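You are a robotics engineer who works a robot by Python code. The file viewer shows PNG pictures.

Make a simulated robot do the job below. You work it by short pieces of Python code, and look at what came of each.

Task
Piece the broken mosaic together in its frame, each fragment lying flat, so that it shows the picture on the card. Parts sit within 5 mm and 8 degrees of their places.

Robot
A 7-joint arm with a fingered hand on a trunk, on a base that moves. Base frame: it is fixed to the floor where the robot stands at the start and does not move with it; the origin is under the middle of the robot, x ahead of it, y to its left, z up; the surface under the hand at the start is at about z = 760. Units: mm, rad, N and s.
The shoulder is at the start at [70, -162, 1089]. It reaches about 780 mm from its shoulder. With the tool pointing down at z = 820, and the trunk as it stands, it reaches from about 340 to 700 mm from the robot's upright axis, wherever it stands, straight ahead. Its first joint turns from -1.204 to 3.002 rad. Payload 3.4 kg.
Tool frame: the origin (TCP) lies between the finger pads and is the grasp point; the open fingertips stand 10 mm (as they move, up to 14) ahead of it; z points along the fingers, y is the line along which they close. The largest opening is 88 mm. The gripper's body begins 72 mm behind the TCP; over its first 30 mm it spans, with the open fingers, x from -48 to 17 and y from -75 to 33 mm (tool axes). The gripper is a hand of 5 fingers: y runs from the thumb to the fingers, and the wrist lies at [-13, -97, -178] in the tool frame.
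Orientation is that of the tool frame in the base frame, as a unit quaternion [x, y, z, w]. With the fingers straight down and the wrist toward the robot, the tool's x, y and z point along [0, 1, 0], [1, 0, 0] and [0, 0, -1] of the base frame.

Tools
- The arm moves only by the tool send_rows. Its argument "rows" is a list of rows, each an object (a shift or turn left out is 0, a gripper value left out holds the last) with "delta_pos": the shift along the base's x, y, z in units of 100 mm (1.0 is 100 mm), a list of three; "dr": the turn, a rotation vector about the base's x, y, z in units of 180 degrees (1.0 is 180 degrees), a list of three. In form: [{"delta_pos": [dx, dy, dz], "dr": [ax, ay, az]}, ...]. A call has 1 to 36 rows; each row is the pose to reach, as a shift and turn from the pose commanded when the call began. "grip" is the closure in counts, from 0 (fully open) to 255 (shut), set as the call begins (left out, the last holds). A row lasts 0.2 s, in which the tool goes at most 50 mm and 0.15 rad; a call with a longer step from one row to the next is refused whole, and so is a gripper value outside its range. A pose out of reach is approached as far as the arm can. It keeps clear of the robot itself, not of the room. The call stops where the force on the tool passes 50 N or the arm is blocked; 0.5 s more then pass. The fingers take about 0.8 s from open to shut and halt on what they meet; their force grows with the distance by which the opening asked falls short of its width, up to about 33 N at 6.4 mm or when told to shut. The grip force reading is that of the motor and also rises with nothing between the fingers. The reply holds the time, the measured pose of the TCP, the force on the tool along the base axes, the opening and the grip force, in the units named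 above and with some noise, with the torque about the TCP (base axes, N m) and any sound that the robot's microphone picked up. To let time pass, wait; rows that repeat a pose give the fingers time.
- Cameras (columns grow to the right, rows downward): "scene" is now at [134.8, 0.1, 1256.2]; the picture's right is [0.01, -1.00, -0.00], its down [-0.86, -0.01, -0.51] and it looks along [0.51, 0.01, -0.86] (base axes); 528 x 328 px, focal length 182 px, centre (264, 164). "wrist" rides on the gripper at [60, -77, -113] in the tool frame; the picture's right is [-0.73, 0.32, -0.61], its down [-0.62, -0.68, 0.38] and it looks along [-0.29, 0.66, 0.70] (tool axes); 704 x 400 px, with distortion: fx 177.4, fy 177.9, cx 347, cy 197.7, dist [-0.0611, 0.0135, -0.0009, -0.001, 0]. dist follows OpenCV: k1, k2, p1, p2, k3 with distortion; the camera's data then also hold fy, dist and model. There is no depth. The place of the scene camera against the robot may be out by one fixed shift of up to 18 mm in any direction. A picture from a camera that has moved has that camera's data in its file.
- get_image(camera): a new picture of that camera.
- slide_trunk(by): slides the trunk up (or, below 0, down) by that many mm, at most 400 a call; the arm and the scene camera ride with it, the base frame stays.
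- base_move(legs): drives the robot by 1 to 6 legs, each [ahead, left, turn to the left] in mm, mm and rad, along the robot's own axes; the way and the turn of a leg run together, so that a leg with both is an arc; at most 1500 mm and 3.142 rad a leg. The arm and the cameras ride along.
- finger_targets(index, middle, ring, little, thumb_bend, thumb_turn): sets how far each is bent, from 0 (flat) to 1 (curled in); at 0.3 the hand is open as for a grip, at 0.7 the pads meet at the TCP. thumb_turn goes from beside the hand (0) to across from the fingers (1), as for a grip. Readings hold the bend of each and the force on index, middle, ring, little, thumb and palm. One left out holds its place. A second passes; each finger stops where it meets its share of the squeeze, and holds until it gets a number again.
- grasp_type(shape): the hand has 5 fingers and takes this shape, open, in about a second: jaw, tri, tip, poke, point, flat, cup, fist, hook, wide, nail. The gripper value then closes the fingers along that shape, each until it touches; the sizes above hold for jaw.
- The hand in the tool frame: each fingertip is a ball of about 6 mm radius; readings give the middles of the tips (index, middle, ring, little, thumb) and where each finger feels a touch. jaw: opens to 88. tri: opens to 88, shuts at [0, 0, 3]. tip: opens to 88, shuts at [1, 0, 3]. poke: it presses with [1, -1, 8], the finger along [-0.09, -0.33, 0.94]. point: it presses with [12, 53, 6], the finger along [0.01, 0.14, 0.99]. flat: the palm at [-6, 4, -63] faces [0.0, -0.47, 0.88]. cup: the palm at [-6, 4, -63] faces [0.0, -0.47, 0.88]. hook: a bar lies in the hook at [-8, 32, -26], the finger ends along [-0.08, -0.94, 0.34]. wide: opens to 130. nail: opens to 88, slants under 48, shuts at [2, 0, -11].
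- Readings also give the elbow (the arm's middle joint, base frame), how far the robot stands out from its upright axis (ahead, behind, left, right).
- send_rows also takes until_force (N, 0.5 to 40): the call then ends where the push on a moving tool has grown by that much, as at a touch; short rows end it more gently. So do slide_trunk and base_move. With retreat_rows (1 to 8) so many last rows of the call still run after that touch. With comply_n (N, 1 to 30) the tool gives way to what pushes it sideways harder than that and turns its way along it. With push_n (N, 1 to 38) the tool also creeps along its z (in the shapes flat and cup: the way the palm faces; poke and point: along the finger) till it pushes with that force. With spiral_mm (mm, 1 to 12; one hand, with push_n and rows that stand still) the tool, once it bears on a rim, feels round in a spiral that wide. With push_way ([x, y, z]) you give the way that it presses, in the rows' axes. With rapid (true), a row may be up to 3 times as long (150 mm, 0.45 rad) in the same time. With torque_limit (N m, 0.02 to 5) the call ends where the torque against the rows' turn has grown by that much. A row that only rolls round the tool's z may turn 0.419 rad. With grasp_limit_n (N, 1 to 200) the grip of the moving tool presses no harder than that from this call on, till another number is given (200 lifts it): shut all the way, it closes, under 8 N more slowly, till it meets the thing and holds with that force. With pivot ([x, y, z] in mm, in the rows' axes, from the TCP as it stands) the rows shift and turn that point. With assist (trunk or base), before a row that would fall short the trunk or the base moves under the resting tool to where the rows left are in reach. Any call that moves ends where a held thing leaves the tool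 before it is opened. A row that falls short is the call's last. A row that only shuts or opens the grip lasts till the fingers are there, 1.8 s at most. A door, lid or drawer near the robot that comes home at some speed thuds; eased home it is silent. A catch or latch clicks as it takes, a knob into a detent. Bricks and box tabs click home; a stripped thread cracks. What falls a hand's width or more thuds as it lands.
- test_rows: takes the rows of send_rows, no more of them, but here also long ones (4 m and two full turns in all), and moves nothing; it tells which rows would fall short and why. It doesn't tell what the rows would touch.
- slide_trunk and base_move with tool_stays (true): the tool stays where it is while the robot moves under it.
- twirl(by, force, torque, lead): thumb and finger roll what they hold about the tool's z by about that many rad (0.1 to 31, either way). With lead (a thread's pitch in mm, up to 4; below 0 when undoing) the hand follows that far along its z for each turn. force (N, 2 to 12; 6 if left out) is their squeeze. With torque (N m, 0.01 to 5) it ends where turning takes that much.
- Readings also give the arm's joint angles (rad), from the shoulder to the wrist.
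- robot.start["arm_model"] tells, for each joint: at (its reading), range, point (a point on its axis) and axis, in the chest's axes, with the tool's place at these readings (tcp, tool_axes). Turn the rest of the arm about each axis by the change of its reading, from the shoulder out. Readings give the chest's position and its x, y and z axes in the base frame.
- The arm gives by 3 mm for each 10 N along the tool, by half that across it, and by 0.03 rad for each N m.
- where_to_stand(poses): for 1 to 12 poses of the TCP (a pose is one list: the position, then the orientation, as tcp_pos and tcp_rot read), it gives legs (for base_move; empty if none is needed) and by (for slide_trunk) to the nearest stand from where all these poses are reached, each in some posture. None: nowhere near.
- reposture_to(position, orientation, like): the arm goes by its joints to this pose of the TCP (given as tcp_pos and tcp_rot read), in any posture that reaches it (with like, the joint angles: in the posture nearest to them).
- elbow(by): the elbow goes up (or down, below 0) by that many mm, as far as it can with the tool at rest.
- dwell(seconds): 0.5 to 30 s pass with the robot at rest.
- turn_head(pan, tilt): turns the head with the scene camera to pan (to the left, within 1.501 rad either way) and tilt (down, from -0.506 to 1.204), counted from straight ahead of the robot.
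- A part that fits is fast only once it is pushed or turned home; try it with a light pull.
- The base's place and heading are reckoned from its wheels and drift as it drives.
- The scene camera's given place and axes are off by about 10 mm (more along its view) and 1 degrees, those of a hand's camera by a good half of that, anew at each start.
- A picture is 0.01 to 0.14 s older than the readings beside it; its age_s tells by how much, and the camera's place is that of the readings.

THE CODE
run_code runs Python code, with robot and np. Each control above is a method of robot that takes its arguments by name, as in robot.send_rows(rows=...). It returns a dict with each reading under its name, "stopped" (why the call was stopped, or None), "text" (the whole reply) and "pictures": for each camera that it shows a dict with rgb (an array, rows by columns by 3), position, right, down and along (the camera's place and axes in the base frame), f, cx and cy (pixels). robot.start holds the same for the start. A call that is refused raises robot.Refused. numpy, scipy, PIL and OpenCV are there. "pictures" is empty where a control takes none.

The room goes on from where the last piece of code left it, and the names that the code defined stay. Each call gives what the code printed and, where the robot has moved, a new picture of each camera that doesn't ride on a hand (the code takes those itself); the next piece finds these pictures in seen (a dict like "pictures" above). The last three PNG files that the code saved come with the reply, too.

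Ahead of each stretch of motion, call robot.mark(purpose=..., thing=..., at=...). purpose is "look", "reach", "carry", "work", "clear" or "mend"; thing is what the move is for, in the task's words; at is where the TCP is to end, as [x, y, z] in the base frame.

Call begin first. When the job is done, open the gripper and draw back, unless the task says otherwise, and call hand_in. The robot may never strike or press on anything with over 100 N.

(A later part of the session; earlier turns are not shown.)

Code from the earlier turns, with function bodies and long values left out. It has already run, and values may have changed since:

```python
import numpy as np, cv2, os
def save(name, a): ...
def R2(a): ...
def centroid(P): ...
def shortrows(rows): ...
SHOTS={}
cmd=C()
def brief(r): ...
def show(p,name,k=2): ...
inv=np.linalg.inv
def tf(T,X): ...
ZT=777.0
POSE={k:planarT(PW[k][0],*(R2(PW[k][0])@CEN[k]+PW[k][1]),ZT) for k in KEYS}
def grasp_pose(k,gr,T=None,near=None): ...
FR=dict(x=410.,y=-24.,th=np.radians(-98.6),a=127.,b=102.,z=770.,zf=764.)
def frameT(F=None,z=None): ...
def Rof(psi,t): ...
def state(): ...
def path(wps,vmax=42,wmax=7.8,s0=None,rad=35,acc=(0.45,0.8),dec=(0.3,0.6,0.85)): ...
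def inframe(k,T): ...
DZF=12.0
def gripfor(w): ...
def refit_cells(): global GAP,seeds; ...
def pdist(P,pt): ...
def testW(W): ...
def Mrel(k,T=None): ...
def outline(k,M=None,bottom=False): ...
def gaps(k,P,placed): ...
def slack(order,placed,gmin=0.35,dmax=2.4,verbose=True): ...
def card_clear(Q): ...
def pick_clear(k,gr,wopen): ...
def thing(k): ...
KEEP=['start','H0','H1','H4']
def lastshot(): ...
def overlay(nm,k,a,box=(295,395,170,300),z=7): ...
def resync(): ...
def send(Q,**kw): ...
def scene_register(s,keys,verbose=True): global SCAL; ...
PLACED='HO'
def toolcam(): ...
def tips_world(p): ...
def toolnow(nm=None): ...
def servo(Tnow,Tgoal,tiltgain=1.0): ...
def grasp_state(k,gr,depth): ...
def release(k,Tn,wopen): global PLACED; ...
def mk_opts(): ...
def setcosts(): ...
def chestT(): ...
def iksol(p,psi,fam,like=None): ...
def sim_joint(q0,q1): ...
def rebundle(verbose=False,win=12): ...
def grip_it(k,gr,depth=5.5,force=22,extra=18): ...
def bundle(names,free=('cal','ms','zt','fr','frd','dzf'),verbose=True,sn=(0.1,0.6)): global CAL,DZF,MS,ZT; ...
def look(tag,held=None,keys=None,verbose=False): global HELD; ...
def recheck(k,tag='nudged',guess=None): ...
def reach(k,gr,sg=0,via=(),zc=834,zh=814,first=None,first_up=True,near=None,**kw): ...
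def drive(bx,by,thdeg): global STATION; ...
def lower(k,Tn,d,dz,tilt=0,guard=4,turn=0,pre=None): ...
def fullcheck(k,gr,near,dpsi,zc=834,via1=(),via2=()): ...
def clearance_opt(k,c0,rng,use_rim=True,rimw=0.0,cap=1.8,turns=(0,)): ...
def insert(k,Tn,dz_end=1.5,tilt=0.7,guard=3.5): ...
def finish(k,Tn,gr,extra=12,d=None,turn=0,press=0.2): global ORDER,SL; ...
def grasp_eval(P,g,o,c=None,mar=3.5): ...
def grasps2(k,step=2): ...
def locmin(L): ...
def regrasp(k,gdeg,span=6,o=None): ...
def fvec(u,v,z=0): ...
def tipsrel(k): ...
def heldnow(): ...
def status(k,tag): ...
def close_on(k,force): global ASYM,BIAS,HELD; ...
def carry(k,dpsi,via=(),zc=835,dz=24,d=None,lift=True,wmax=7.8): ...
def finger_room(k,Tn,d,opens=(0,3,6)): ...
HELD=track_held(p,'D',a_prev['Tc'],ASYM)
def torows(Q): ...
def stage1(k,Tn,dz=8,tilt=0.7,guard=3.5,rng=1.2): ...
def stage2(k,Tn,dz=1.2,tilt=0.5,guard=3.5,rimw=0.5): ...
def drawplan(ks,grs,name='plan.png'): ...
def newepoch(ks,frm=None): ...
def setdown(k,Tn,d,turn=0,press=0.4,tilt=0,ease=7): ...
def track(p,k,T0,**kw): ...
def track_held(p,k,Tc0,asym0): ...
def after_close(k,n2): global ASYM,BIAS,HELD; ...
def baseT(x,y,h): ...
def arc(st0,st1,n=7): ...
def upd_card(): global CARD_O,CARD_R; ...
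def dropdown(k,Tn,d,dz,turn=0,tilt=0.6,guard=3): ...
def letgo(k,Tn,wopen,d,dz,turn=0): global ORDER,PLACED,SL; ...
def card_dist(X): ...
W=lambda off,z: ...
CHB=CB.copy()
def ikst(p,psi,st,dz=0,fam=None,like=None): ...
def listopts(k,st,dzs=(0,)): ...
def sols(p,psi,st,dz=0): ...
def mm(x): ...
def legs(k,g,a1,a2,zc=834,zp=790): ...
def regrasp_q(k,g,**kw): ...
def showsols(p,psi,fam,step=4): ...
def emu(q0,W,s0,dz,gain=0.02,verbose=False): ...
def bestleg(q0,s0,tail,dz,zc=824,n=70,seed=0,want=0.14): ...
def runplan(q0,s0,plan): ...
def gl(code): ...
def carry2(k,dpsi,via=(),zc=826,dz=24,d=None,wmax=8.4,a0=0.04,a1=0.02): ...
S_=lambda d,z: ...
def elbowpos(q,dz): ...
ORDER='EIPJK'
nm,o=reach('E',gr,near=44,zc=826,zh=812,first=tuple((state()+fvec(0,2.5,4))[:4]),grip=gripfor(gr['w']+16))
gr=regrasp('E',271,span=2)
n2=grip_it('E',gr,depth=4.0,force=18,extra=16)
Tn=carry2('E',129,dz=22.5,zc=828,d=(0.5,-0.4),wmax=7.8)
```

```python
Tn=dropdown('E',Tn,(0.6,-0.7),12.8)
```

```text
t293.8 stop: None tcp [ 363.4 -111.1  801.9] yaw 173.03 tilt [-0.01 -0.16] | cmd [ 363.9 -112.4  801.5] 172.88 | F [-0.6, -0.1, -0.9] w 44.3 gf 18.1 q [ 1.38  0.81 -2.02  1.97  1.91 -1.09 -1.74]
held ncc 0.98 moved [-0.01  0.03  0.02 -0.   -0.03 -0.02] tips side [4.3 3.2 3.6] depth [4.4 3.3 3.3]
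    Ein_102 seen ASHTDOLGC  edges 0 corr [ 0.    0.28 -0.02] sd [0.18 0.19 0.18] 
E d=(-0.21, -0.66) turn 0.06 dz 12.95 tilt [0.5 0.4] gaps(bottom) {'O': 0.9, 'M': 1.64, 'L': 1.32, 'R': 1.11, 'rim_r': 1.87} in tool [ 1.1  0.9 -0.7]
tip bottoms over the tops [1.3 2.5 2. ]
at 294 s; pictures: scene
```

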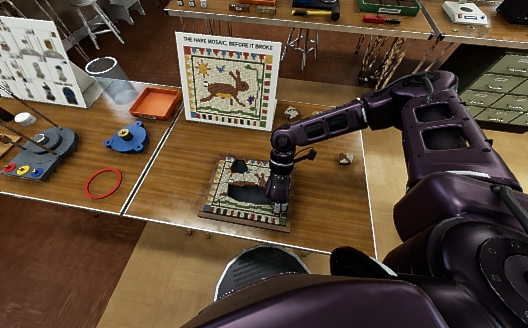

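```python
nm=letgo('E',Tn,gr['w']+7,(0.4,-1.1),12.5)
show(SHOTS[nm],'a.png')
```

```text
last shift [-0.5 -0.5 -0.5 -0.1 -0.   0. ]
t294.7 stop: None tcp [ 363.8 -112.8  802.8] yaw 172.94 tilt [0. 0.] | cmd [ 363.4 -112.9  801.1] 172.81 | F [-0.6, -0.1, 0.5] w 64.3 gf 0.0 q [ 1.38  0.81 -2.02  1.97  1.91 -1.09 -1.74]
[]
    Efree_103 seen ASHTDOLGE  edges 0 corr [-0.86  0.21  1.03] sd [0.18 0.2  0.18] DIFFERS ['H [-0.6  1.4  0.1  0.7]']
E free fit d=(-0.84, -0.26) turn 0.14 dz -0.28 tilt [-0.1  0. ] | flat d=(-0.72, -0.09) turn 0.13 dz 0.00 tilt [0. 0.] gaps {'O': 0.22, 'M': 2.32, 'L': 0.58, 'R': 1.31, 'rim_r': 2.2}
I(-0.3,-0.1)c0.6 P(-0.1,-0.0)c0.9 J(-0.2,0.1)c0.8 K(-0.0,-0.0)c0.7 viol 0.00
at 295 s; pictures: scene, a.png
```

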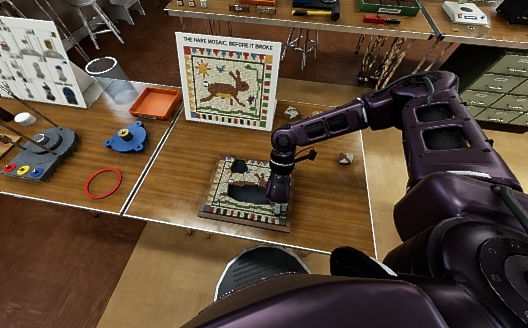

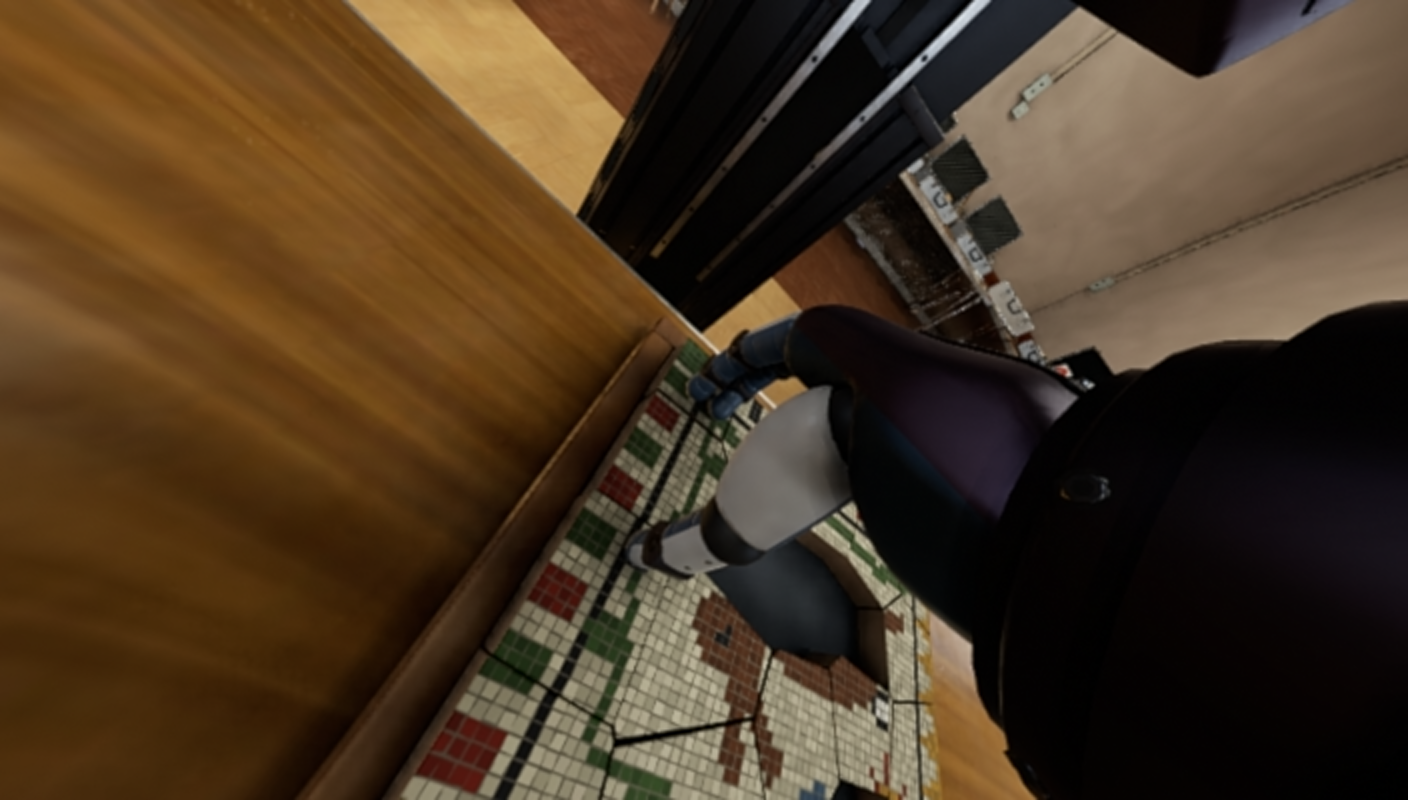

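```python
d1,tn,c1=clearance_opt('I',np.array([-1.5,0]),3.0,True,0.0,turns=(-1,-0.5,0,0.5,1)); print(d1,tn,c1)
for d_ in ((0,0),(-1,0),(-2,0.2),(-3,0.3),(-4,0.5),(1,-0.4)): print(d_,gaps('I',outline('I')+d_,PLACED))
for o_ in (-5,-4,-3,-2,0): 
    gr=regrasp('I',268,span=2,o=float(o_))
xy,a=grasp_pose('I',gr,near=44); print(xy,a)
```

```text
[-0.65 -0.3 ] 0 0.5823549347215848
(0, 0) {'O': 0.15, 'L': 1.0, 'D': 1.53, 'N': 1.19, 'R': 1.44, 'E': 0.08}
(-1, 0) {'O': 0.41, 'L': 2.0, 'D': 0.8, 'N': 0.64, 'R': 1.61, 'E': 1.04}
(-2, 0.2) {'O': 0.48, 'L': 3.0, 'D': -0.07, 'N': 0.26, 'R': 1.98, 'E': 2.06}
(-3, 0.3) {'O': 0.65, 'L': 4.0, 'D': -0.86, 'N': -0.21, 'R': 2.25, 'E': 3.05}
(-4, 0.5) {'O': 0.71, 'L': 4.99, 'D': -1.73, 'N': -0.17, 'R': 2.62, 'E': 4.07}
(1, -0.4) {'O': 0.28, 'L': 0.96, 'D': 2.53, 'N': 1.41, 'R': 0.88, 'E': -0.99}
I g267 an12.8 o-5 ve5 w58 slope 0.44 NOR
I g267 an12.8 o-4 ve6 w58 slope 0.44 NOR
I g267 an12.8 o-3 ve7 w58 slope 0.44 NOR
I g267 an12.8 o-2 ve8 w57 slope 0.44 OR
I g267 an12.8 o0 ve10 w56 slope 0.44 OR
[ 759.34 -174.28] 43.12055565792275
at 295 s; pictures: none, as the robot has not moved
```

```python
for k in PLACED: print(k,inframe(k,POSE[k])[:28],gaps(k,outline(k,Mrel(k)),PLACED))
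def whatif(**mv):
    sv={k:POSE[k].copy() for k in mv}
    for k,d_ in mv.items(): POSE[k][:2,3]+=R2(FR['th'])@np.array(d_,float)
    print(mv,end=' '); slack(ORDER,PLACED)
    POSE.update(sv)
whatif(E=(1.9,-0.4)); whatif(E=(1.9,-0.4),O=(0.0,1.0)); whatif(E=(1.9,-0.4),O=(0,1.0),N=(0,-0.9)); whatif(E=(1.9,-0.4),N=(0,-0.9)); whatif(E=(1.9,-0.4),O=(0,1.0),N=(0,-0.9),R=(0.1,-0.5)); whatif(E=(1.9,-0.4),O=(0,1.0),N=(0,-0.9),C=(-0.3,-0.7))
```

```text
H d=(-0.22, 0.73) turn 0.35 dz {'G': 1.02, 'T': 1.11, 'B': 0.98, 'rim_l': 1.17}
O d=(1.00, -0.86) turn -0.14 d {'L': 0.1, 'S': 1.38, 'D': 1.95, 'A': 1.41, 'E': 0.22}
M d=(-0.36, -1.69) turn -0.11  {'R': 1.06, 'E': 2.32, 'rim_r': 1.86, 'rim_b': -0.16}
L d=(0.38, -0.12) turn -0.32 d {'O': 0.1, 'S': 0.56, 'A': 5.72, 'E': 0.58, 'rim_r': 1.02}
S d=(1.33, -0.32) turn -0.08 d {'O': 1.38, 'L': 0.56, 'A': 1.03, 'rim_r': 0.18, 'rim_t': 1.84}
C d=(-0.01, -0.68) turn -0.04  {'Q': 1.15, 'G': 1.46, 'N': 0.21, 'rim_b': 0.88}
F d=(-0.25, 1.26) turn -0.08 d {'D': 0.94, 'A': 1.79, 'rim_t': 0.25}
D d=(0.02, 1.09) turn 0.05 dz  {'O': 1.95, 'F': 0.94, 'T': 0.94, 'A': 0.75}
Q d=(-0.63, -0.27) turn -0.38  {'C': 1.15, 'G': 0.82, 'rim_l': 0.78, 'rim_b': 1.08}
G d=(-0.65, -0.09) turn -0.71  {'H': 1.02, 'C': 1.46, 'Q': 0.82, 'T': 1.44, 'rim_l': 0.68}
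T d=(0.18, 0.11) turn -0.14 dz {'H': 1.11, 'D': 0.94, 'G': 1.44}
A d=(0.71, 0.23) turn 0.81 dz  {'O': 1.41, 'L': 5.72, 'S': 1.03, 'F': 1.79, 'D': 0.75, 'rim_t': 0.97}
B d=(-1.37, 0.92) turn -0.11 d {'H': 0.98, 'rim_l': 0.12, 'rim_t': 0.6}
N d=(-0.39, -0.29) turn 0.32 d {'C': 0.21, 'R': 0.39, 'rim_b': 1.08}
R d=(-0.74, -0.84) turn 0.16 d {'M': 1.06, 'N': 0.39, 'E': 1.31, 'rim_b': 0.65}
E d=(-0.72, -0.09) turn 0.13 d {'O': 0.22, 'M': 2.32, 'L': 0.58, 'R': 1.31, 'rim_r': 2.2}
{'E': (1.9, -0.4)} I(0.7,-0.4)c0.7 P(-0.0,-0.0)c0.9 J(-0.2,0.1)c0.8 K(-0.0,-0.0)c1.0 viol 0.00
{'E': (1.9, -0.4), 'O': (0.0, 1.0)} I(0.6,0.6)c1.1 P(-0.0,-0.0)c0.9 J(-0.2,0.1)c0.8 K(-0.0,-0.0)c1.0 viol 0.00
{'E': (1.9, -0.4), 'O': (0, 1.0), 'N': (0, -0.9)} I(0.7,-0.0)c1.4 P(-0.3,-0.0)c1.2 J(-0.2,0.1)c0.8 K(-0.0,-0.0)c1.3 viol 0.00
{'E': (1.9, -0.4), 'N': (0, -0.9)} I(0.7,-0.4)c1.0 P(-0.3,-0.0)c1.2 J(-0.2,0.1)c0.8 K(-0.0,-0.0)c1.3 viol 0.00
{'E': (1.9, -0.4), 'O': (0, 1.0), 'N': (0, -0.9), 'R': (0.1, -0.5)} I(0.7,-0.0)c1.4 P(-0.3,-0.0)c1.2 J(-0.2,0.1)c0.8 K(-0.0,-0.0)c1.3 viol 0.00
{'E': (1.9, -0.4), 'O': (0, 1.0), 'N': (0, -0.9), 'C': (-0.3, -0.7)} I(0.7,-0.0)c1.4 P(-0.3,-0.0)c1.2 J(-0.2,0.1)c0.8 K(-0.0,-0.0)c1.3 viol 0.00
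at 295 s; pictures: none, as the robot has not moved
```

```python
TIPS=np.array(cmd.last['fingertips'])[[0,1,4]]; print(TIPS)
def pushpt(k,dirn):
    O_=outline(k,Mrel(k)); c_=centroid(O_); best=None
    for i in range(len(O_)):
        e=O_[(i+1)%len(O_)]-O_[i]; n=np.array([e[1],-e[0]])/np.linalg.norm(e); n*=np.sign((c_-O_[i])@n)
        if np.linalg.norm(e)>15 and (best is None or n@dirn>best[0]@dirn): best=(n,c_-n*((c_-O_[i])@n))
    return best
def tipstate(i,uv,depth,psi,tips):
    # commanded state that puts fingertip i at frame point uv, depth below the tops
    R_=Rof(psi,np.zeros(2)); X=tf(frameT(z=ZT+DZF),np.r_[uv,-depth]); return np.r_[X-R_@tips[i]-(toolnow()[:3,3]-cmd.p),psi,0,0]
def tiproom(s_,tips):
    X=tf(inv(frameT(z=ZT+DZF)),tips@Rof(s_[3],s_[4:]).T+s_[:3]+(toolnow()[:3,3]-cmd.p))
    return [min((round(float(pdist(outline(j,Mrel(j)),x[:2])),1),j) for j in PLACED) for x in X]
TN=np.array([[7.3,36,3],[-7.3,36,3],[0,-36,3.]])
nO,cO=pushpt('O',np.array([0,1.])); nN,cN=pushpt('N',np.array([0,-1.])); nE,cE=pushpt('E',np.array([1.,0])); print(nO,cO,nN,cN,nE,cE)
sE0=tipstate(2,cO-nO*14,3.5,100,TN); sO=tipstate(2,cO-nO*5.1,3.5,100,TN); sN=tipstate(0,cN-nN*4.7,3.5,96,TN); sE=tipstate(2,cE-nE*3.9,3.5,84,TN)
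for s_ in (sE0,sO,sN,sE): print(s_.round(1),tiproom(s_,TN))
up_=sE0+[0,0,20,0,0,0]
Q=path([(*(state()[:2]),809,cmd.psi-3),up_+[0,0,0,4,0,0],sE0],rad=8); print(len(Q),Q[:,:4].round().tolist()); print(testW([up_[:4],sE0[:4],sO[:4],sN[:4],sE[:4],sE[:4]+[0,0,35,-5]]))
```

```text
[[  7.4  37.    3.7]
 [ -6.6  36.6   3.4]
 [ -0.3 -38.3   3.7]]
[0.26 0.97] [50.98  3.33] [ 0.04 -1.  ] [ -4.27 -53.62] [ 0.97 -0.25] [ 75.76 -25.85]
[387.  -28.5 788.3 100.    0.    0. ] [(14.5, 'N'), (22.1, 'T'), (14.0, 'O')]
[395.1 -32.  788.3 100.    0.    0. ] [(23.0, 'N'), (14.7, 'T'), (5.1, 'O')]
[373.3 -42.2 788.3  96.    0.    0. ] [(4.7, 'N'), (19.0, 'N'), (12.3, 'E')]
[378.9 -50.4 788.3  84.    0.    0. ] [(18.4, 'N'), (27.5, 'D'), (3.9, 'E')]
12 [[364.0, -112.0, 807.0, 170.0], [366.0, -105.0, 809.0, 164.0], [368.0, -96.0, 809.0, 156.0], [371.0, -86.0, 809.0, 149.0], [373.0, -77.0, 809.0, 142.0], [376.0, -68.0, 809.0, 135.0], [379.0, -58.0, 809.0, 127.0], [381.0, -49.0, 808.0, 120.0], [384.0, -40.0, 808.0, 113.0], [386.0, -32.0, 807.0, 107.0], [387.0, -28.0, 799.0, 102.0], [387.0, -28.0, 788.0, 100.0]]
(True, '')
at 295 s; pictures: scene
```

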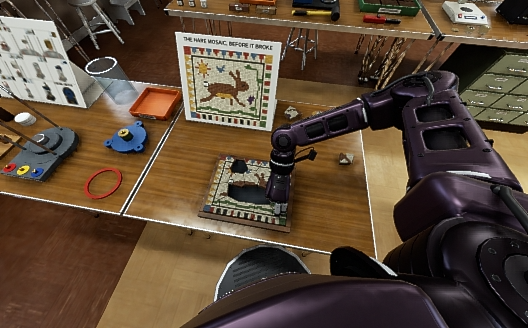

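```python
robot.mark(purpose='work',thing='fragments around the open gap of the mosaic',at=[float(v) for v in sO[:3]])
Q=path([(*(state()[:2]),811,cmd.psi-3),up_+[0,0,2,4,0,0],sE0],rad=8)
send(Q); nm,o=look('gapin'); KEEP.append(nm); print(cmd.last['fingertips'],tiproom(state(),np.array(cmd.last['fingertips'])[[0,1,4]]))
for k in 'EONR': print(k,inframe(k,POSE[k]))
show(SHOTS[nm],'a.png')
```

```text
t297.7 stop: None tcp [387.  -29.1 789.8] yaw 99.98 tilt [-0.08 -0.35] | cmd [387.  -28.5 788.3] 100.0 | F [-1.2, -0.5, 0.8] w 62.1 gf 0.1 q [ 1.26  0.86 -1.98  2.11  1.03 -0.52  0.01]
    gapin_104 seen FADOLEQCNRM  edges 0 corr [-0.7   0.05 -0.29] sd [0.18 0.19 0.15] DIFFERS ['N [ 0.1 -0.9 -0.2 -0.9]']
[[7.4, 37.0, 3.7], [-6.7, 35.6, 2.8], [-21.3, -4.1, -47.0], [-30.1, -7.7, -52.1], [-0.4, -36.6, 3.1]] [(13.7, 'N'), (23.0, 'T'), (13.9, 'O')]
E d=(-0.79, -0.01) turn 0.08 dz 0.00 tilt [0. 0.]
O d=(1.00, -0.86) turn -0.13 dz 0.00 tilt [0. 0.]
N d=(-0.44, -0.31) turn 0.36 dz 0.00 tilt [0. 0.]
R d=(-0.64, -1.15) turn -0.12 dz 0.00 tilt [0. 0.]
at 298 s; pictures: scene, a.png
```

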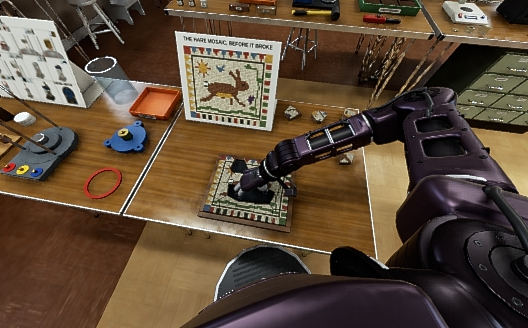

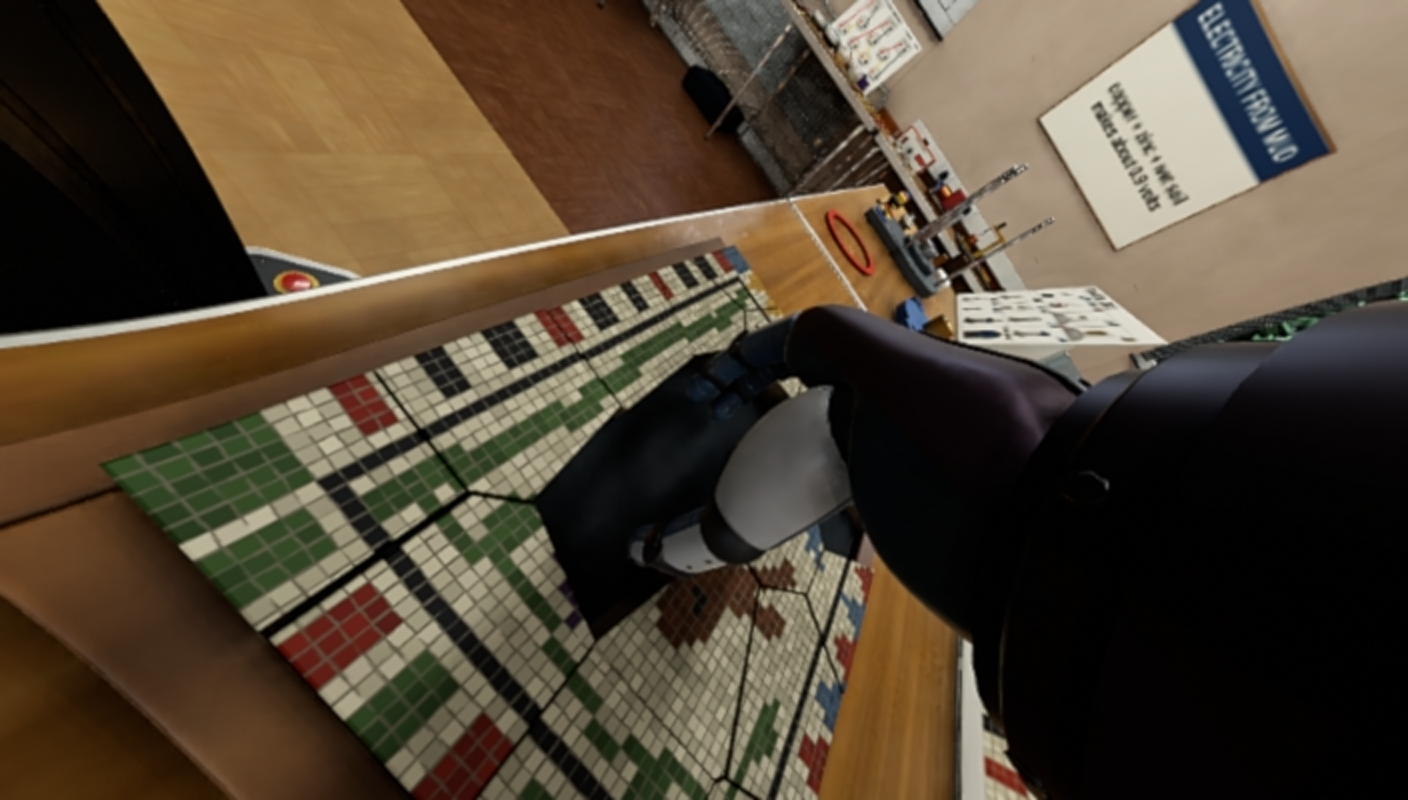

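```python
nO,cO=pushpt('O',np.array([0,1.])); nN,cN=pushpt('N',np.array([0,-1.])); nE,cE=pushpt('E',np.array([1.,0]))
a1=tipstate(2,cO-nO*8,3.5,100,TN); a2=tipstate(2,cO-nO*4.9,3.5,100,TN); b1=tipstate(0,cN-nN*8,3.5,97,TN); b2=tipstate(0,cN-nN*4.4,3.5,96,TN); c1=tipstate(2,cE-nE*9,3.5,88,TN); c2=tipstate(2,cE-nE*3.9,3.5,86,TN)
Q=np.array([a1,a2,a2,(a2+b1)/2,b1,b2,b2,(b2+c1)/2,c1,(c1+c2)/2,c2,c2]); s,t=shortrows(torows(Q)); assert not s,t
print([tiproom(q_,TN) for q_ in Q[[3,7]]])
r=send(Q); print(r['finger forces'])
newepoch('EONAR'); 
for k,d_ in (('E',nE*2),('O',nO*1.0),('N',nN*0.9)): POSE[k][:2,3]+=R2(FR['th'])@d_
nm,o=look('room'); KEEP.append(nm)
for k in 'EONARLC': print(k,k in o,inframe(k,POSE[k])[:28],gaps(k,outline(k,Mrel(k)),PLACED))
SL=slack(ORDER,PLACED); show(SHOTS[nm],'a.png')
```

```text
[[(15.6, 'N'), (23.9, 'T'), (12.0, 'O')], [(9.7, 'N'), (24.2, 'N'), (10.5, 'E')]]
t300.5 stop: None tcp [378.8 -50.5 788.4] yaw 86.33 tilt [-0.35 -0.22] | cmd [378.1 -50.9 788. ] 86.0 | F [1.0, 2.4, 0.8] w 60.6 gf 0.1 q [ 1.06  0.98 -1.81  2.24  0.68 -0.65  0.37]
[0.0, 0.0, 0.1, 0.1, 2.4, 0.0]
    room_105 seen ASOLGEQCNRM  edges 0 corr [ 0.02 -0.88  0.18] sd [0.19 0.2  0.15] DIFFERS ['O [-0.   0.5 -1.   1.1]', 'G [ 0.2 -2.7  0.2 -1.4]', 'N [ 0. -1. -0. -1.]']
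E True d=(1.08, -0.38) turn -0.15 d {'O': 2.23, 'M': 2.03, 'L': 1.03, 'R': 2.66, 'rim_r': 0.39}
O True d=(1.14, 0.80) turn 0.11 dz  {'L': -0.16, 'S': 0.21, 'D': 1.93, 'A': 0.18, 'E': 2.23}
N True d=(-0.29, -1.20) turn 0.14 d {'C': 0.65, 'R': 0.37, 'rim_b': 0.28}
A True d=(0.72, 0.25) turn 0.55 dz  {'O': 0.18, 'L': 5.62, 'S': 1.12, 'F': 1.86, 'D': 0.82, 'rim_t': 1.07}
R True d=(-0.58, -1.33) turn -0.21  {'M': 0.98, 'N': 0.37, 'E': 2.66, 'rim_b': 0.13}
L True d=(0.40, -0.12) turn -0.31 d {'O': -0.16, 'S': 0.57, 'A': 5.62, 'E': 1.03, 'rim_r': 1.01}
C True d=(-0.04, -0.74) turn -0.04  {'Q': 1.15, 'G': 1.48, 'N': 0.65, 'rim_b': 0.82}
I(0.7,-0.0)c1.4 P(-0.3,-0.0)c1.2 J(-0.2,0.0)c0.8 K(-0.0,-0.0)c1.3 viol 0.00
at 301 s; pictures: scene, a.png
```

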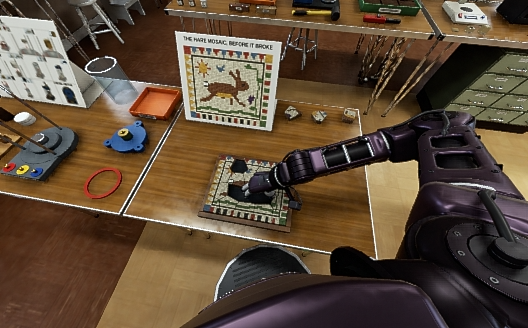

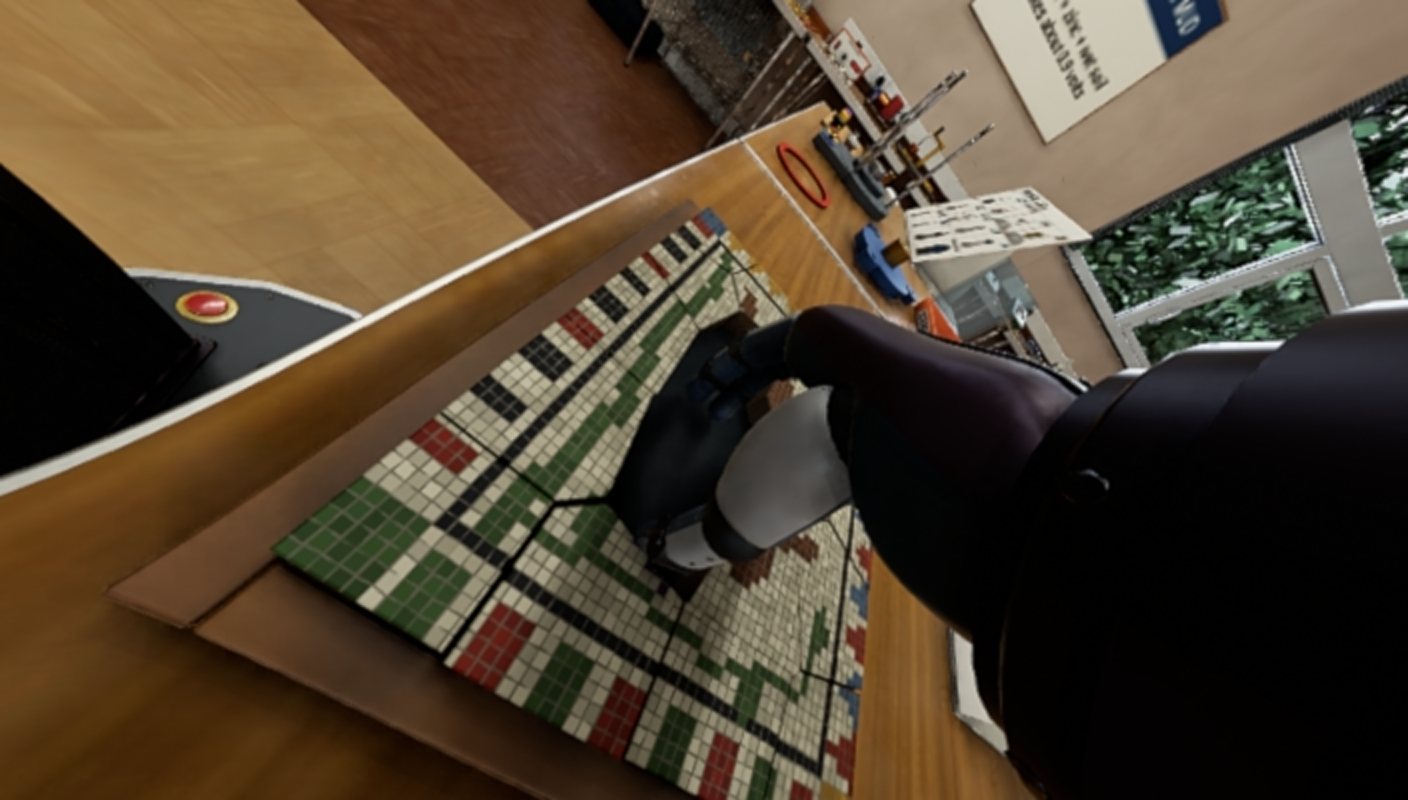

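```python
gr=regrasp('I',268,span=2,o=-3.0); xy,a=grasp_pose('I',gr,near=44); off=(toolnow()[:3,3]-cmd.p)*0.7
f=state()+fvec(-4,1,2)
for end in ((*xy,830,a),(xy[0]-25,xy[1]-12,826,a)):
    Q=path([f[:4],(*f[:2],826,cmd.psi),(660,-195,826,a+4),end],rad=40); s,t=shortrows(torows(Q)); print(len(Q),'card %.0f'%card_clear(Q),t[:100],Q[:3,:4].round().tolist())
```

```text
I g267 an12.8 o-3 ve7 w58 slope 0.44 NOR
13 card 24 every row is in reach [[380.0, -47.0, 805.0, 86.0], [398.0, -57.0, 825.0, 83.0], [434.0, -76.0, 826.0, 78.0]]
13 card 39 every row is in reach [[380.0, -47.0, 804.0, 86.0], [396.0, -55.0, 824.0, 84.0], [429.0, -73.0, 826.0, 79.0]]
at 301 s; pictures: scene
```

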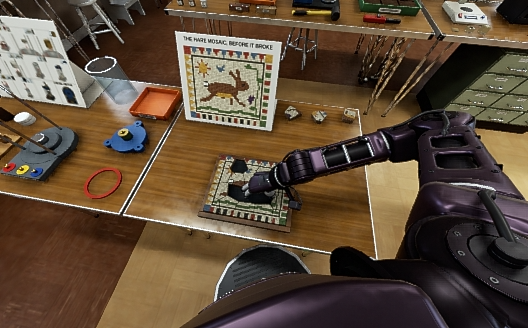

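```python
f=state()+fvec(-4.5,1.2,0.5)
Q=np.vstack([[f],path([(*f[:2],826,cmd.psi),(660,-195,826,a+4),(xy[0]-20,xy[1]-10,824,a)],rad=30,s0=f)]); s,t=shortrows(torows(Q)); assert not s and card_clear(Q)>25,t
robot.mark(purpose='reach',thing=thing('I'),at=[float(xy[0]),float(xy[1]),777.])
send(Q,grip=gripfor(gr['w']+14))
r=robot.slide_trunk(by=-150,tool_stays=True); cmd.last=r; resync(); brief(r); DZ3=chestT()[2,3]-CHB[2,3]; print(DZ3,r['elbow'])
nm,o=look('Ihov'); KEEP.append(nm); show(SHOTS[nm],'a.png')
```

```text
t303.9 stop: None tcp [ 741.  -185.5  824.4] yaw 43.12 tilt [-0.26 -0.01] | cmd [ 741.5 -186.5  824. ] 43.12 | F [-0.4, -0.5, 0.1] w 72.2 gf 0.0 q [ 1.26  0.81 -1.62  0.9   1.9  -0.63 -0.52]
t306.7 stop: None tcp [ 741.3 -185.3  824.8] yaw 43.12 tilt [-0.11  0.05] | cmd [ 741.3 -185.3  824.8] 43.12 | F [0.0, -0.3, -0.4] w 72.2 gf 0.0 q [ 1.6   0.92 -1.68  1.12  1.8  -0.88 -0.29]
-73.5 [438.4, -366.5, 1021.0]
    Ihov_106 seen JI  edges 0 corr [0.   0.59 0.95] sd [0.26 0.28 0.28]
at 307 s; pictures: scene, a.png
```

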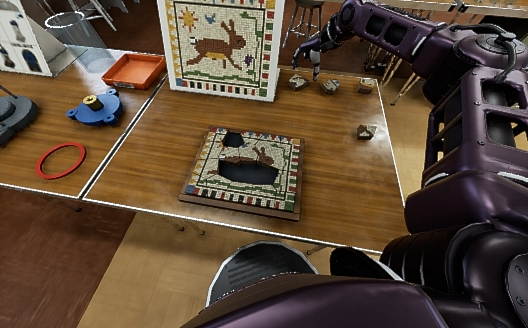

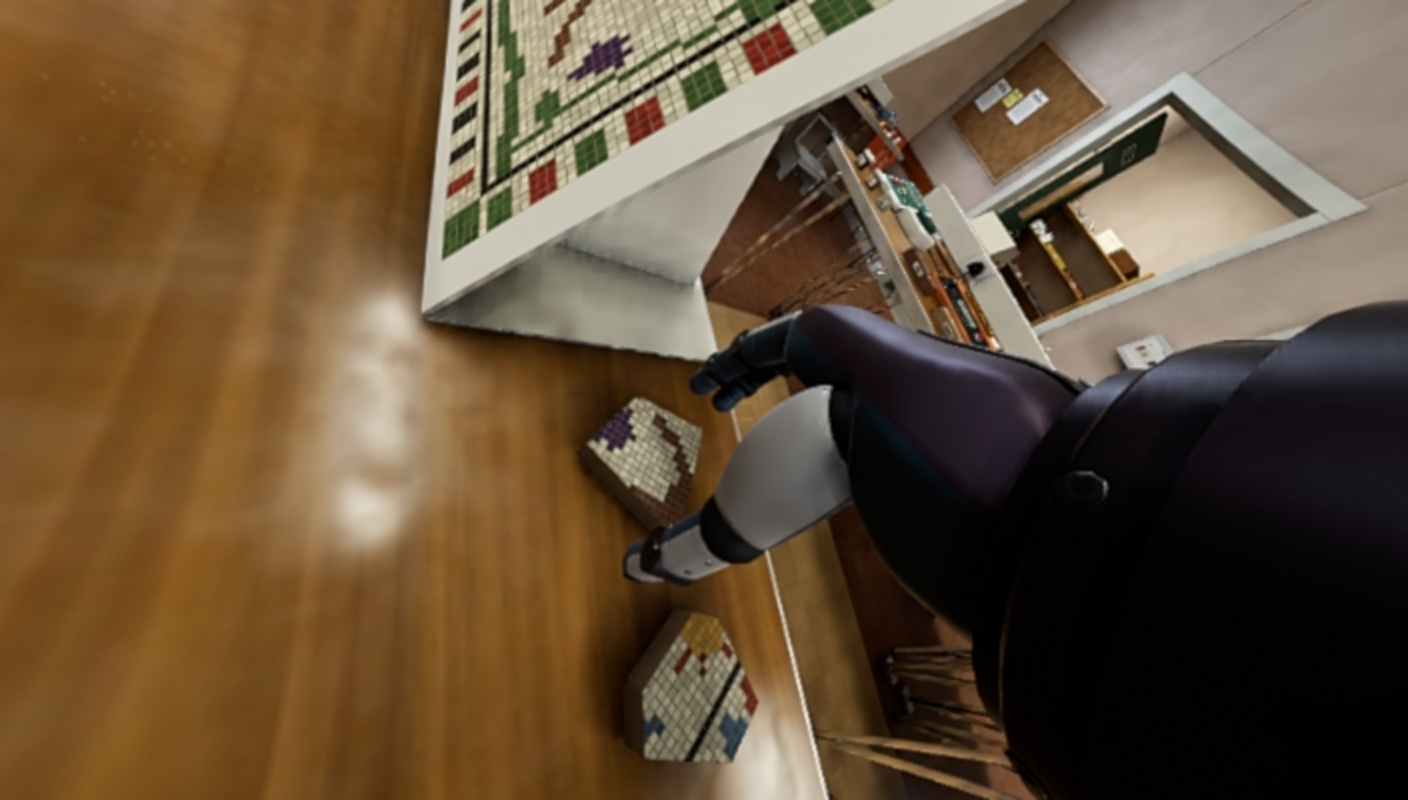

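```python
refit_cells(); SL=slack(ORDER,PLACED); gr=regrasp('I',268,span=2,o=-3.0)
g=grasp_state('I',gr,5.0); print(card_clear([g]),card_clear([g+[0,0,30,0,0,0]]))
n2=grip_it('I',gr,depth=5.0,force=200,extra=14)
print(SHOTS[n2]['read']['fingertips'])
save('a.png',overlay(n2,'I',HELD,box=(270,410,160,300),z=7))
```

```text
inset inner/border [0.32 0.38] pts {'B': 108, 'J': 80, 'F': 30, 'A': 231, 'S': 59, 'H': 26, 'T': 102, 'D': 227, 'O': 67, 'L': 164, 'G': 100, 'P': 181, 'K': 75, 'I': 56, 'E': 259, 'Q': 80, 'C': 133, 'N': 111, 'R': 39, 'M': 19} max shift 0.0
I(0.7,-0.0)c1.4 P(-0.3,-0.0)c1.2 J(-0.2,0.0)c0.8 K(-0.0,-0.0)c1.3 viol 0.00
I g267 an12.8 o-3 ve7 w58 slope 0.44 NOR
22.886990230572565 22.901672654938807
descend by [ 20.8   9.6 -48.8   0.   -0.   -0.1] finger clearance (48.3, 'J')
t308.1 stop: None tcp [ 762.4 -176.9  776.9] yaw 43.12 tilt [-0.26 -0.01] | cmd [ 762.1 -175.7  776. ] 43.17 | F [-0.2, -0.3, 0.0] w 72.2 gf 0.0 q [ 1.47  0.81 -1.62  0.9   1.85 -0.82 -0.43]
t309.9 stop: None tcp [ 762.4 -177.   777. ] yaw 43.12 tilt [-0.26 -0.01] | cmd [ 762.1 -175.7  776. ] 43.17 | F [1.0, 0.1, -0.1] w 43.5 gf 33.0 q [ 1.47  0.81 -1.62  0.9   1.85 -0.82 -0.43]
    Igrip_107 seen JI  edges 0 corr [ 0.76 -0.24  0.33] sd [0.24 0.4  0.34] 
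fingers [14.3, 14.0, 0.0, 0.0, 28.4, 0.0] in tool th -2.56 xyz [ 2.54 -0.17 -2.09] tilt [ 0. -0.] side [3.4 4.  3.2] depth [5.3 5.5 4.8] pushed [-0.91 -1.38 -0.41] bias [-0.03 -0.35  0.03 -0.14 -0.19 -0.29]
[[7.2, 28.9, 3.2], [-8.1, 32.8, 3.4], [-20.9, -4.9, -49.9], [-29.9, -6.5, -55.0], [-0.2, -31.0, 2.7]]
at 310 s; pictures: scene, a.png
```

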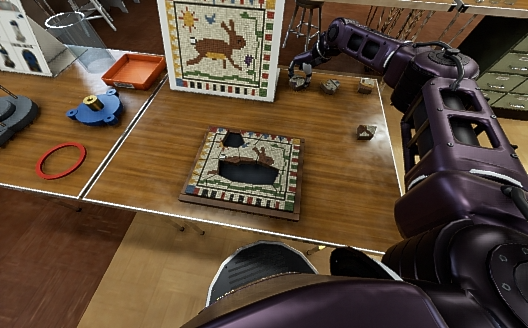

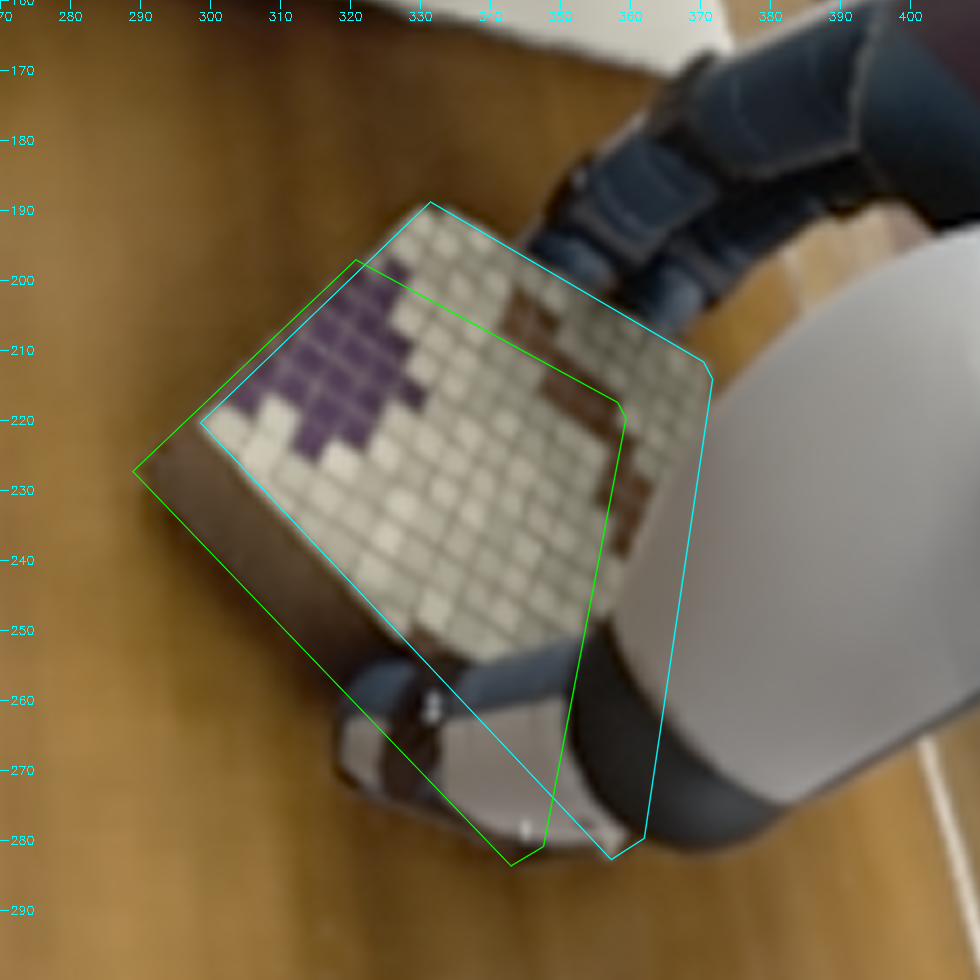

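```python
Tn=carry2('I',126,via=[(680,-185,826,62)],dz=25,zc=828,d=(1.5,0.0),wmax=7.8,a0=0.0)
print(SHOTS[lastshot()]['read']['fingertips'])
save('a.png',overlay(lastshot(),'I',HELD,box=(230,410,140,300),z=5))
```

```text
rows 20 to [379.7 -61.6 787.9 169.3   0.    0. ] card clearance 23 every row is in reach (True, '') first rows [[0.0, 0.0, 18.0, 0.0], [-9.0, -1.0, 47.0, 2.0], [-42.0, -5.0, 51.0, 10.0], [-72.0, -6.0, 50.0, 17.0]]
t314.4 stop: None tcp [379.9 -61.5 813.7] yaw 169.45 tilt [0.1  0.23] | cmd [379.7 -61.6 812.9] 169.28 | F [-0.3, -0.1, -1.0] w 37.5 gf 33.1 q [ 1.52  0.79 -1.6   2.05  2.14 -1.41 -1.42]
held ncc 0.96 moved [ 0.37  0.03  1.84 -4.1   0.83 -0.56] tips side [2.8 4.  3.9] depth [5.2 4.4 5. ]
    Iover_108 seen FASHTDOLGERM  edges 0 corr [-0.78  0.45  0.21] sd [0.17 0.18 0.14] DIFFERS ['E [ 2.2 -0.5 -0.3 -0.1]']
I d=(-1.05, -0.35) turn 1.16 dz 25.22 tilt [ 0.3 -0.1] gaps(bottom) {'O': 2.03, 'L': 2.55, 'D': 0.75, 'N': 0.97, 'R': 1.33, 'E': 2.64} in tool [-1.6 -0.9 -1.6]
[[6.6, 26.6, 3.4], [-8.2, 31.3, 2.6], [-21.7, -5.3, -54.4], [-32.0, -4.5, -58.2], [-0.4, -31.7, 3.0]]
at 314 s; pictures: scene, a.png
```

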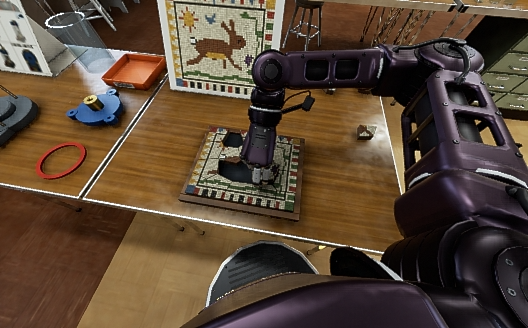

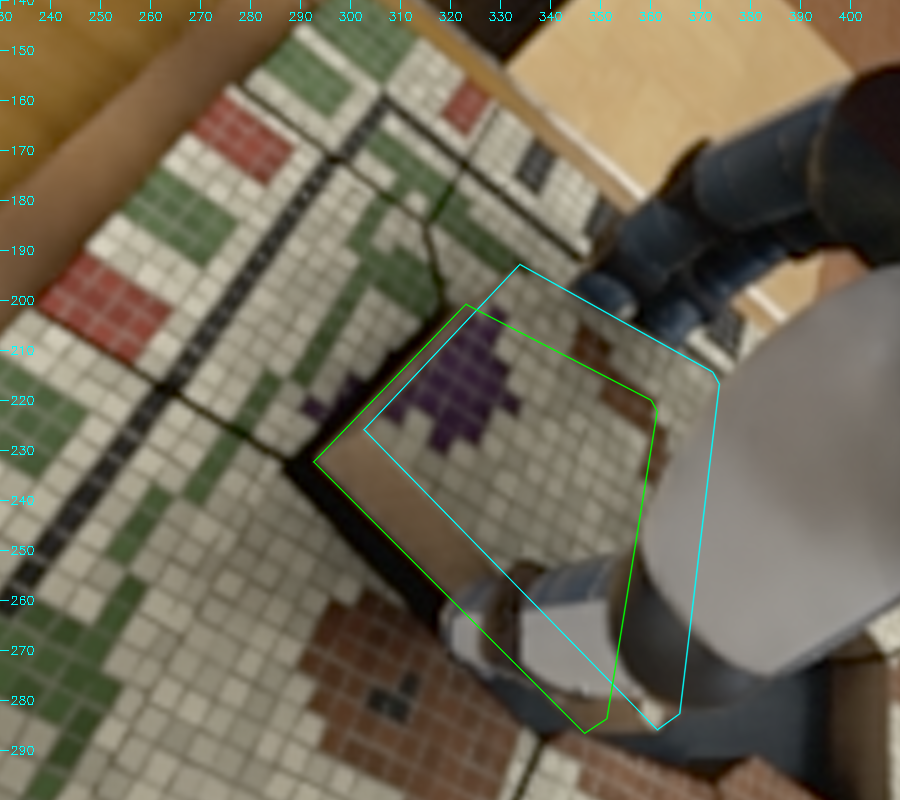

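```python
newepoch('E',lastshot()); rebundle(False); Tn=heldnow(); print('E',inframe('E',POSE['E']))
d1,tn,c1=clearance_opt('I',np.array([0.3,0]),1.5,True,0.0,turns=(-0.5,0,0.5)); print(d1,tn,c1)
Tn=dropdown('I',Tn,tuple(d1),13.3,turn=tn)
```

```text
E d=(0.53, -0.67) turn 1.24 dz 0.00 tilt [0. 0.]
[-0.3 -0.3] 0.5 1.444075971564302
t315.6 stop: None tcp [379.5 -64.4 800.8] yaw 168.80 tilt [-0.18 -0.15] | cmd [379.6 -62.4 801. ] 168.62 | F [0.3, -0.2, 1.7] w 37.5 gf 32.8 q [ 1.59  0.78 -1.74  2.05  2.16 -1.32 -1.47]
held ncc 0.97 moved [ 0.01 -0.07  0.08  0.02  0.06  0.07] tips side [2.9 4.  3.8] depth [5.2 4.5 5.1]
    Iin_109 seen ASHTDOLGEM  edges 0 corr [ 0.47 -0.04 -0.22] sd [0.16 0.17 0.14] 
I d=(-0.30, -0.22) turn 0.66 dz 13.43 tilt [-0.2 -0.1] gaps(bottom) {'O': 1.96, 'L': 1.48, 'D': 1.39, 'N': 1.59, 'R': 1.51, 'E': 1.5} in tool [-1.5 -1.  -1.7]
tip bottoms over the tops [0.5 1.2 0.7]
at 316 s; pictures: scene
```

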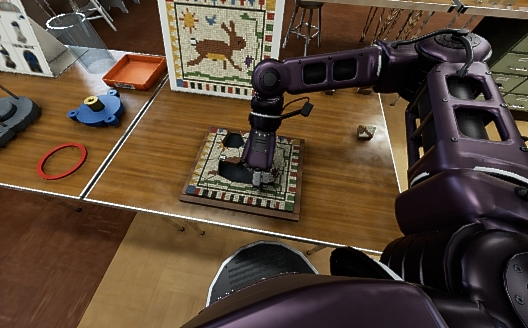

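```python
nm=letgo('I',Tn,gr['w']+5,(1.5,-0.4),13.9,turn=0.2)
show(SHOTS[nm],'a.png')
```

```text
last shift [-0.4 -1.7  0.5 -0.5  0.   0. ]
t316.5 stop: None tcp [379.3 -64.8 802.8] yaw 168.23 tilt [0.09 0.07] | cmd [379.2 -64.1 801.5] 168.16 | F [-0.2, 0.6, 1.7] w 69.7 gf 0.0 q [ 1.59  0.79 -1.74  2.06  2.15 -1.32 -1.46]
[]
    Ifree_110 seen ASHTDOLGIERM  edges 0 corr [-0.79 -1.23  0.18] sd [0.15 0.17 0.13] 
I free fit d=(-0.86, 1.16) turn -0.71 dz 0.08 tilt [ 0.2 -0.2] | flat d=(-0.90, 1.12) turn -0.69 dz 0.00 tilt [0. 0.] gaps {'O': 0.71, 'L': 1.71, 'D': 0.11, 'N': 2.37, 'R': 3.19, 'E': 1.87}
P(-0.9,0.6)c1.2 J(-0.3,0.0)c0.8 K(-0.6,-0.1)c0.7 viol 0.00
at 317 s; pictures: scene, a.png
```

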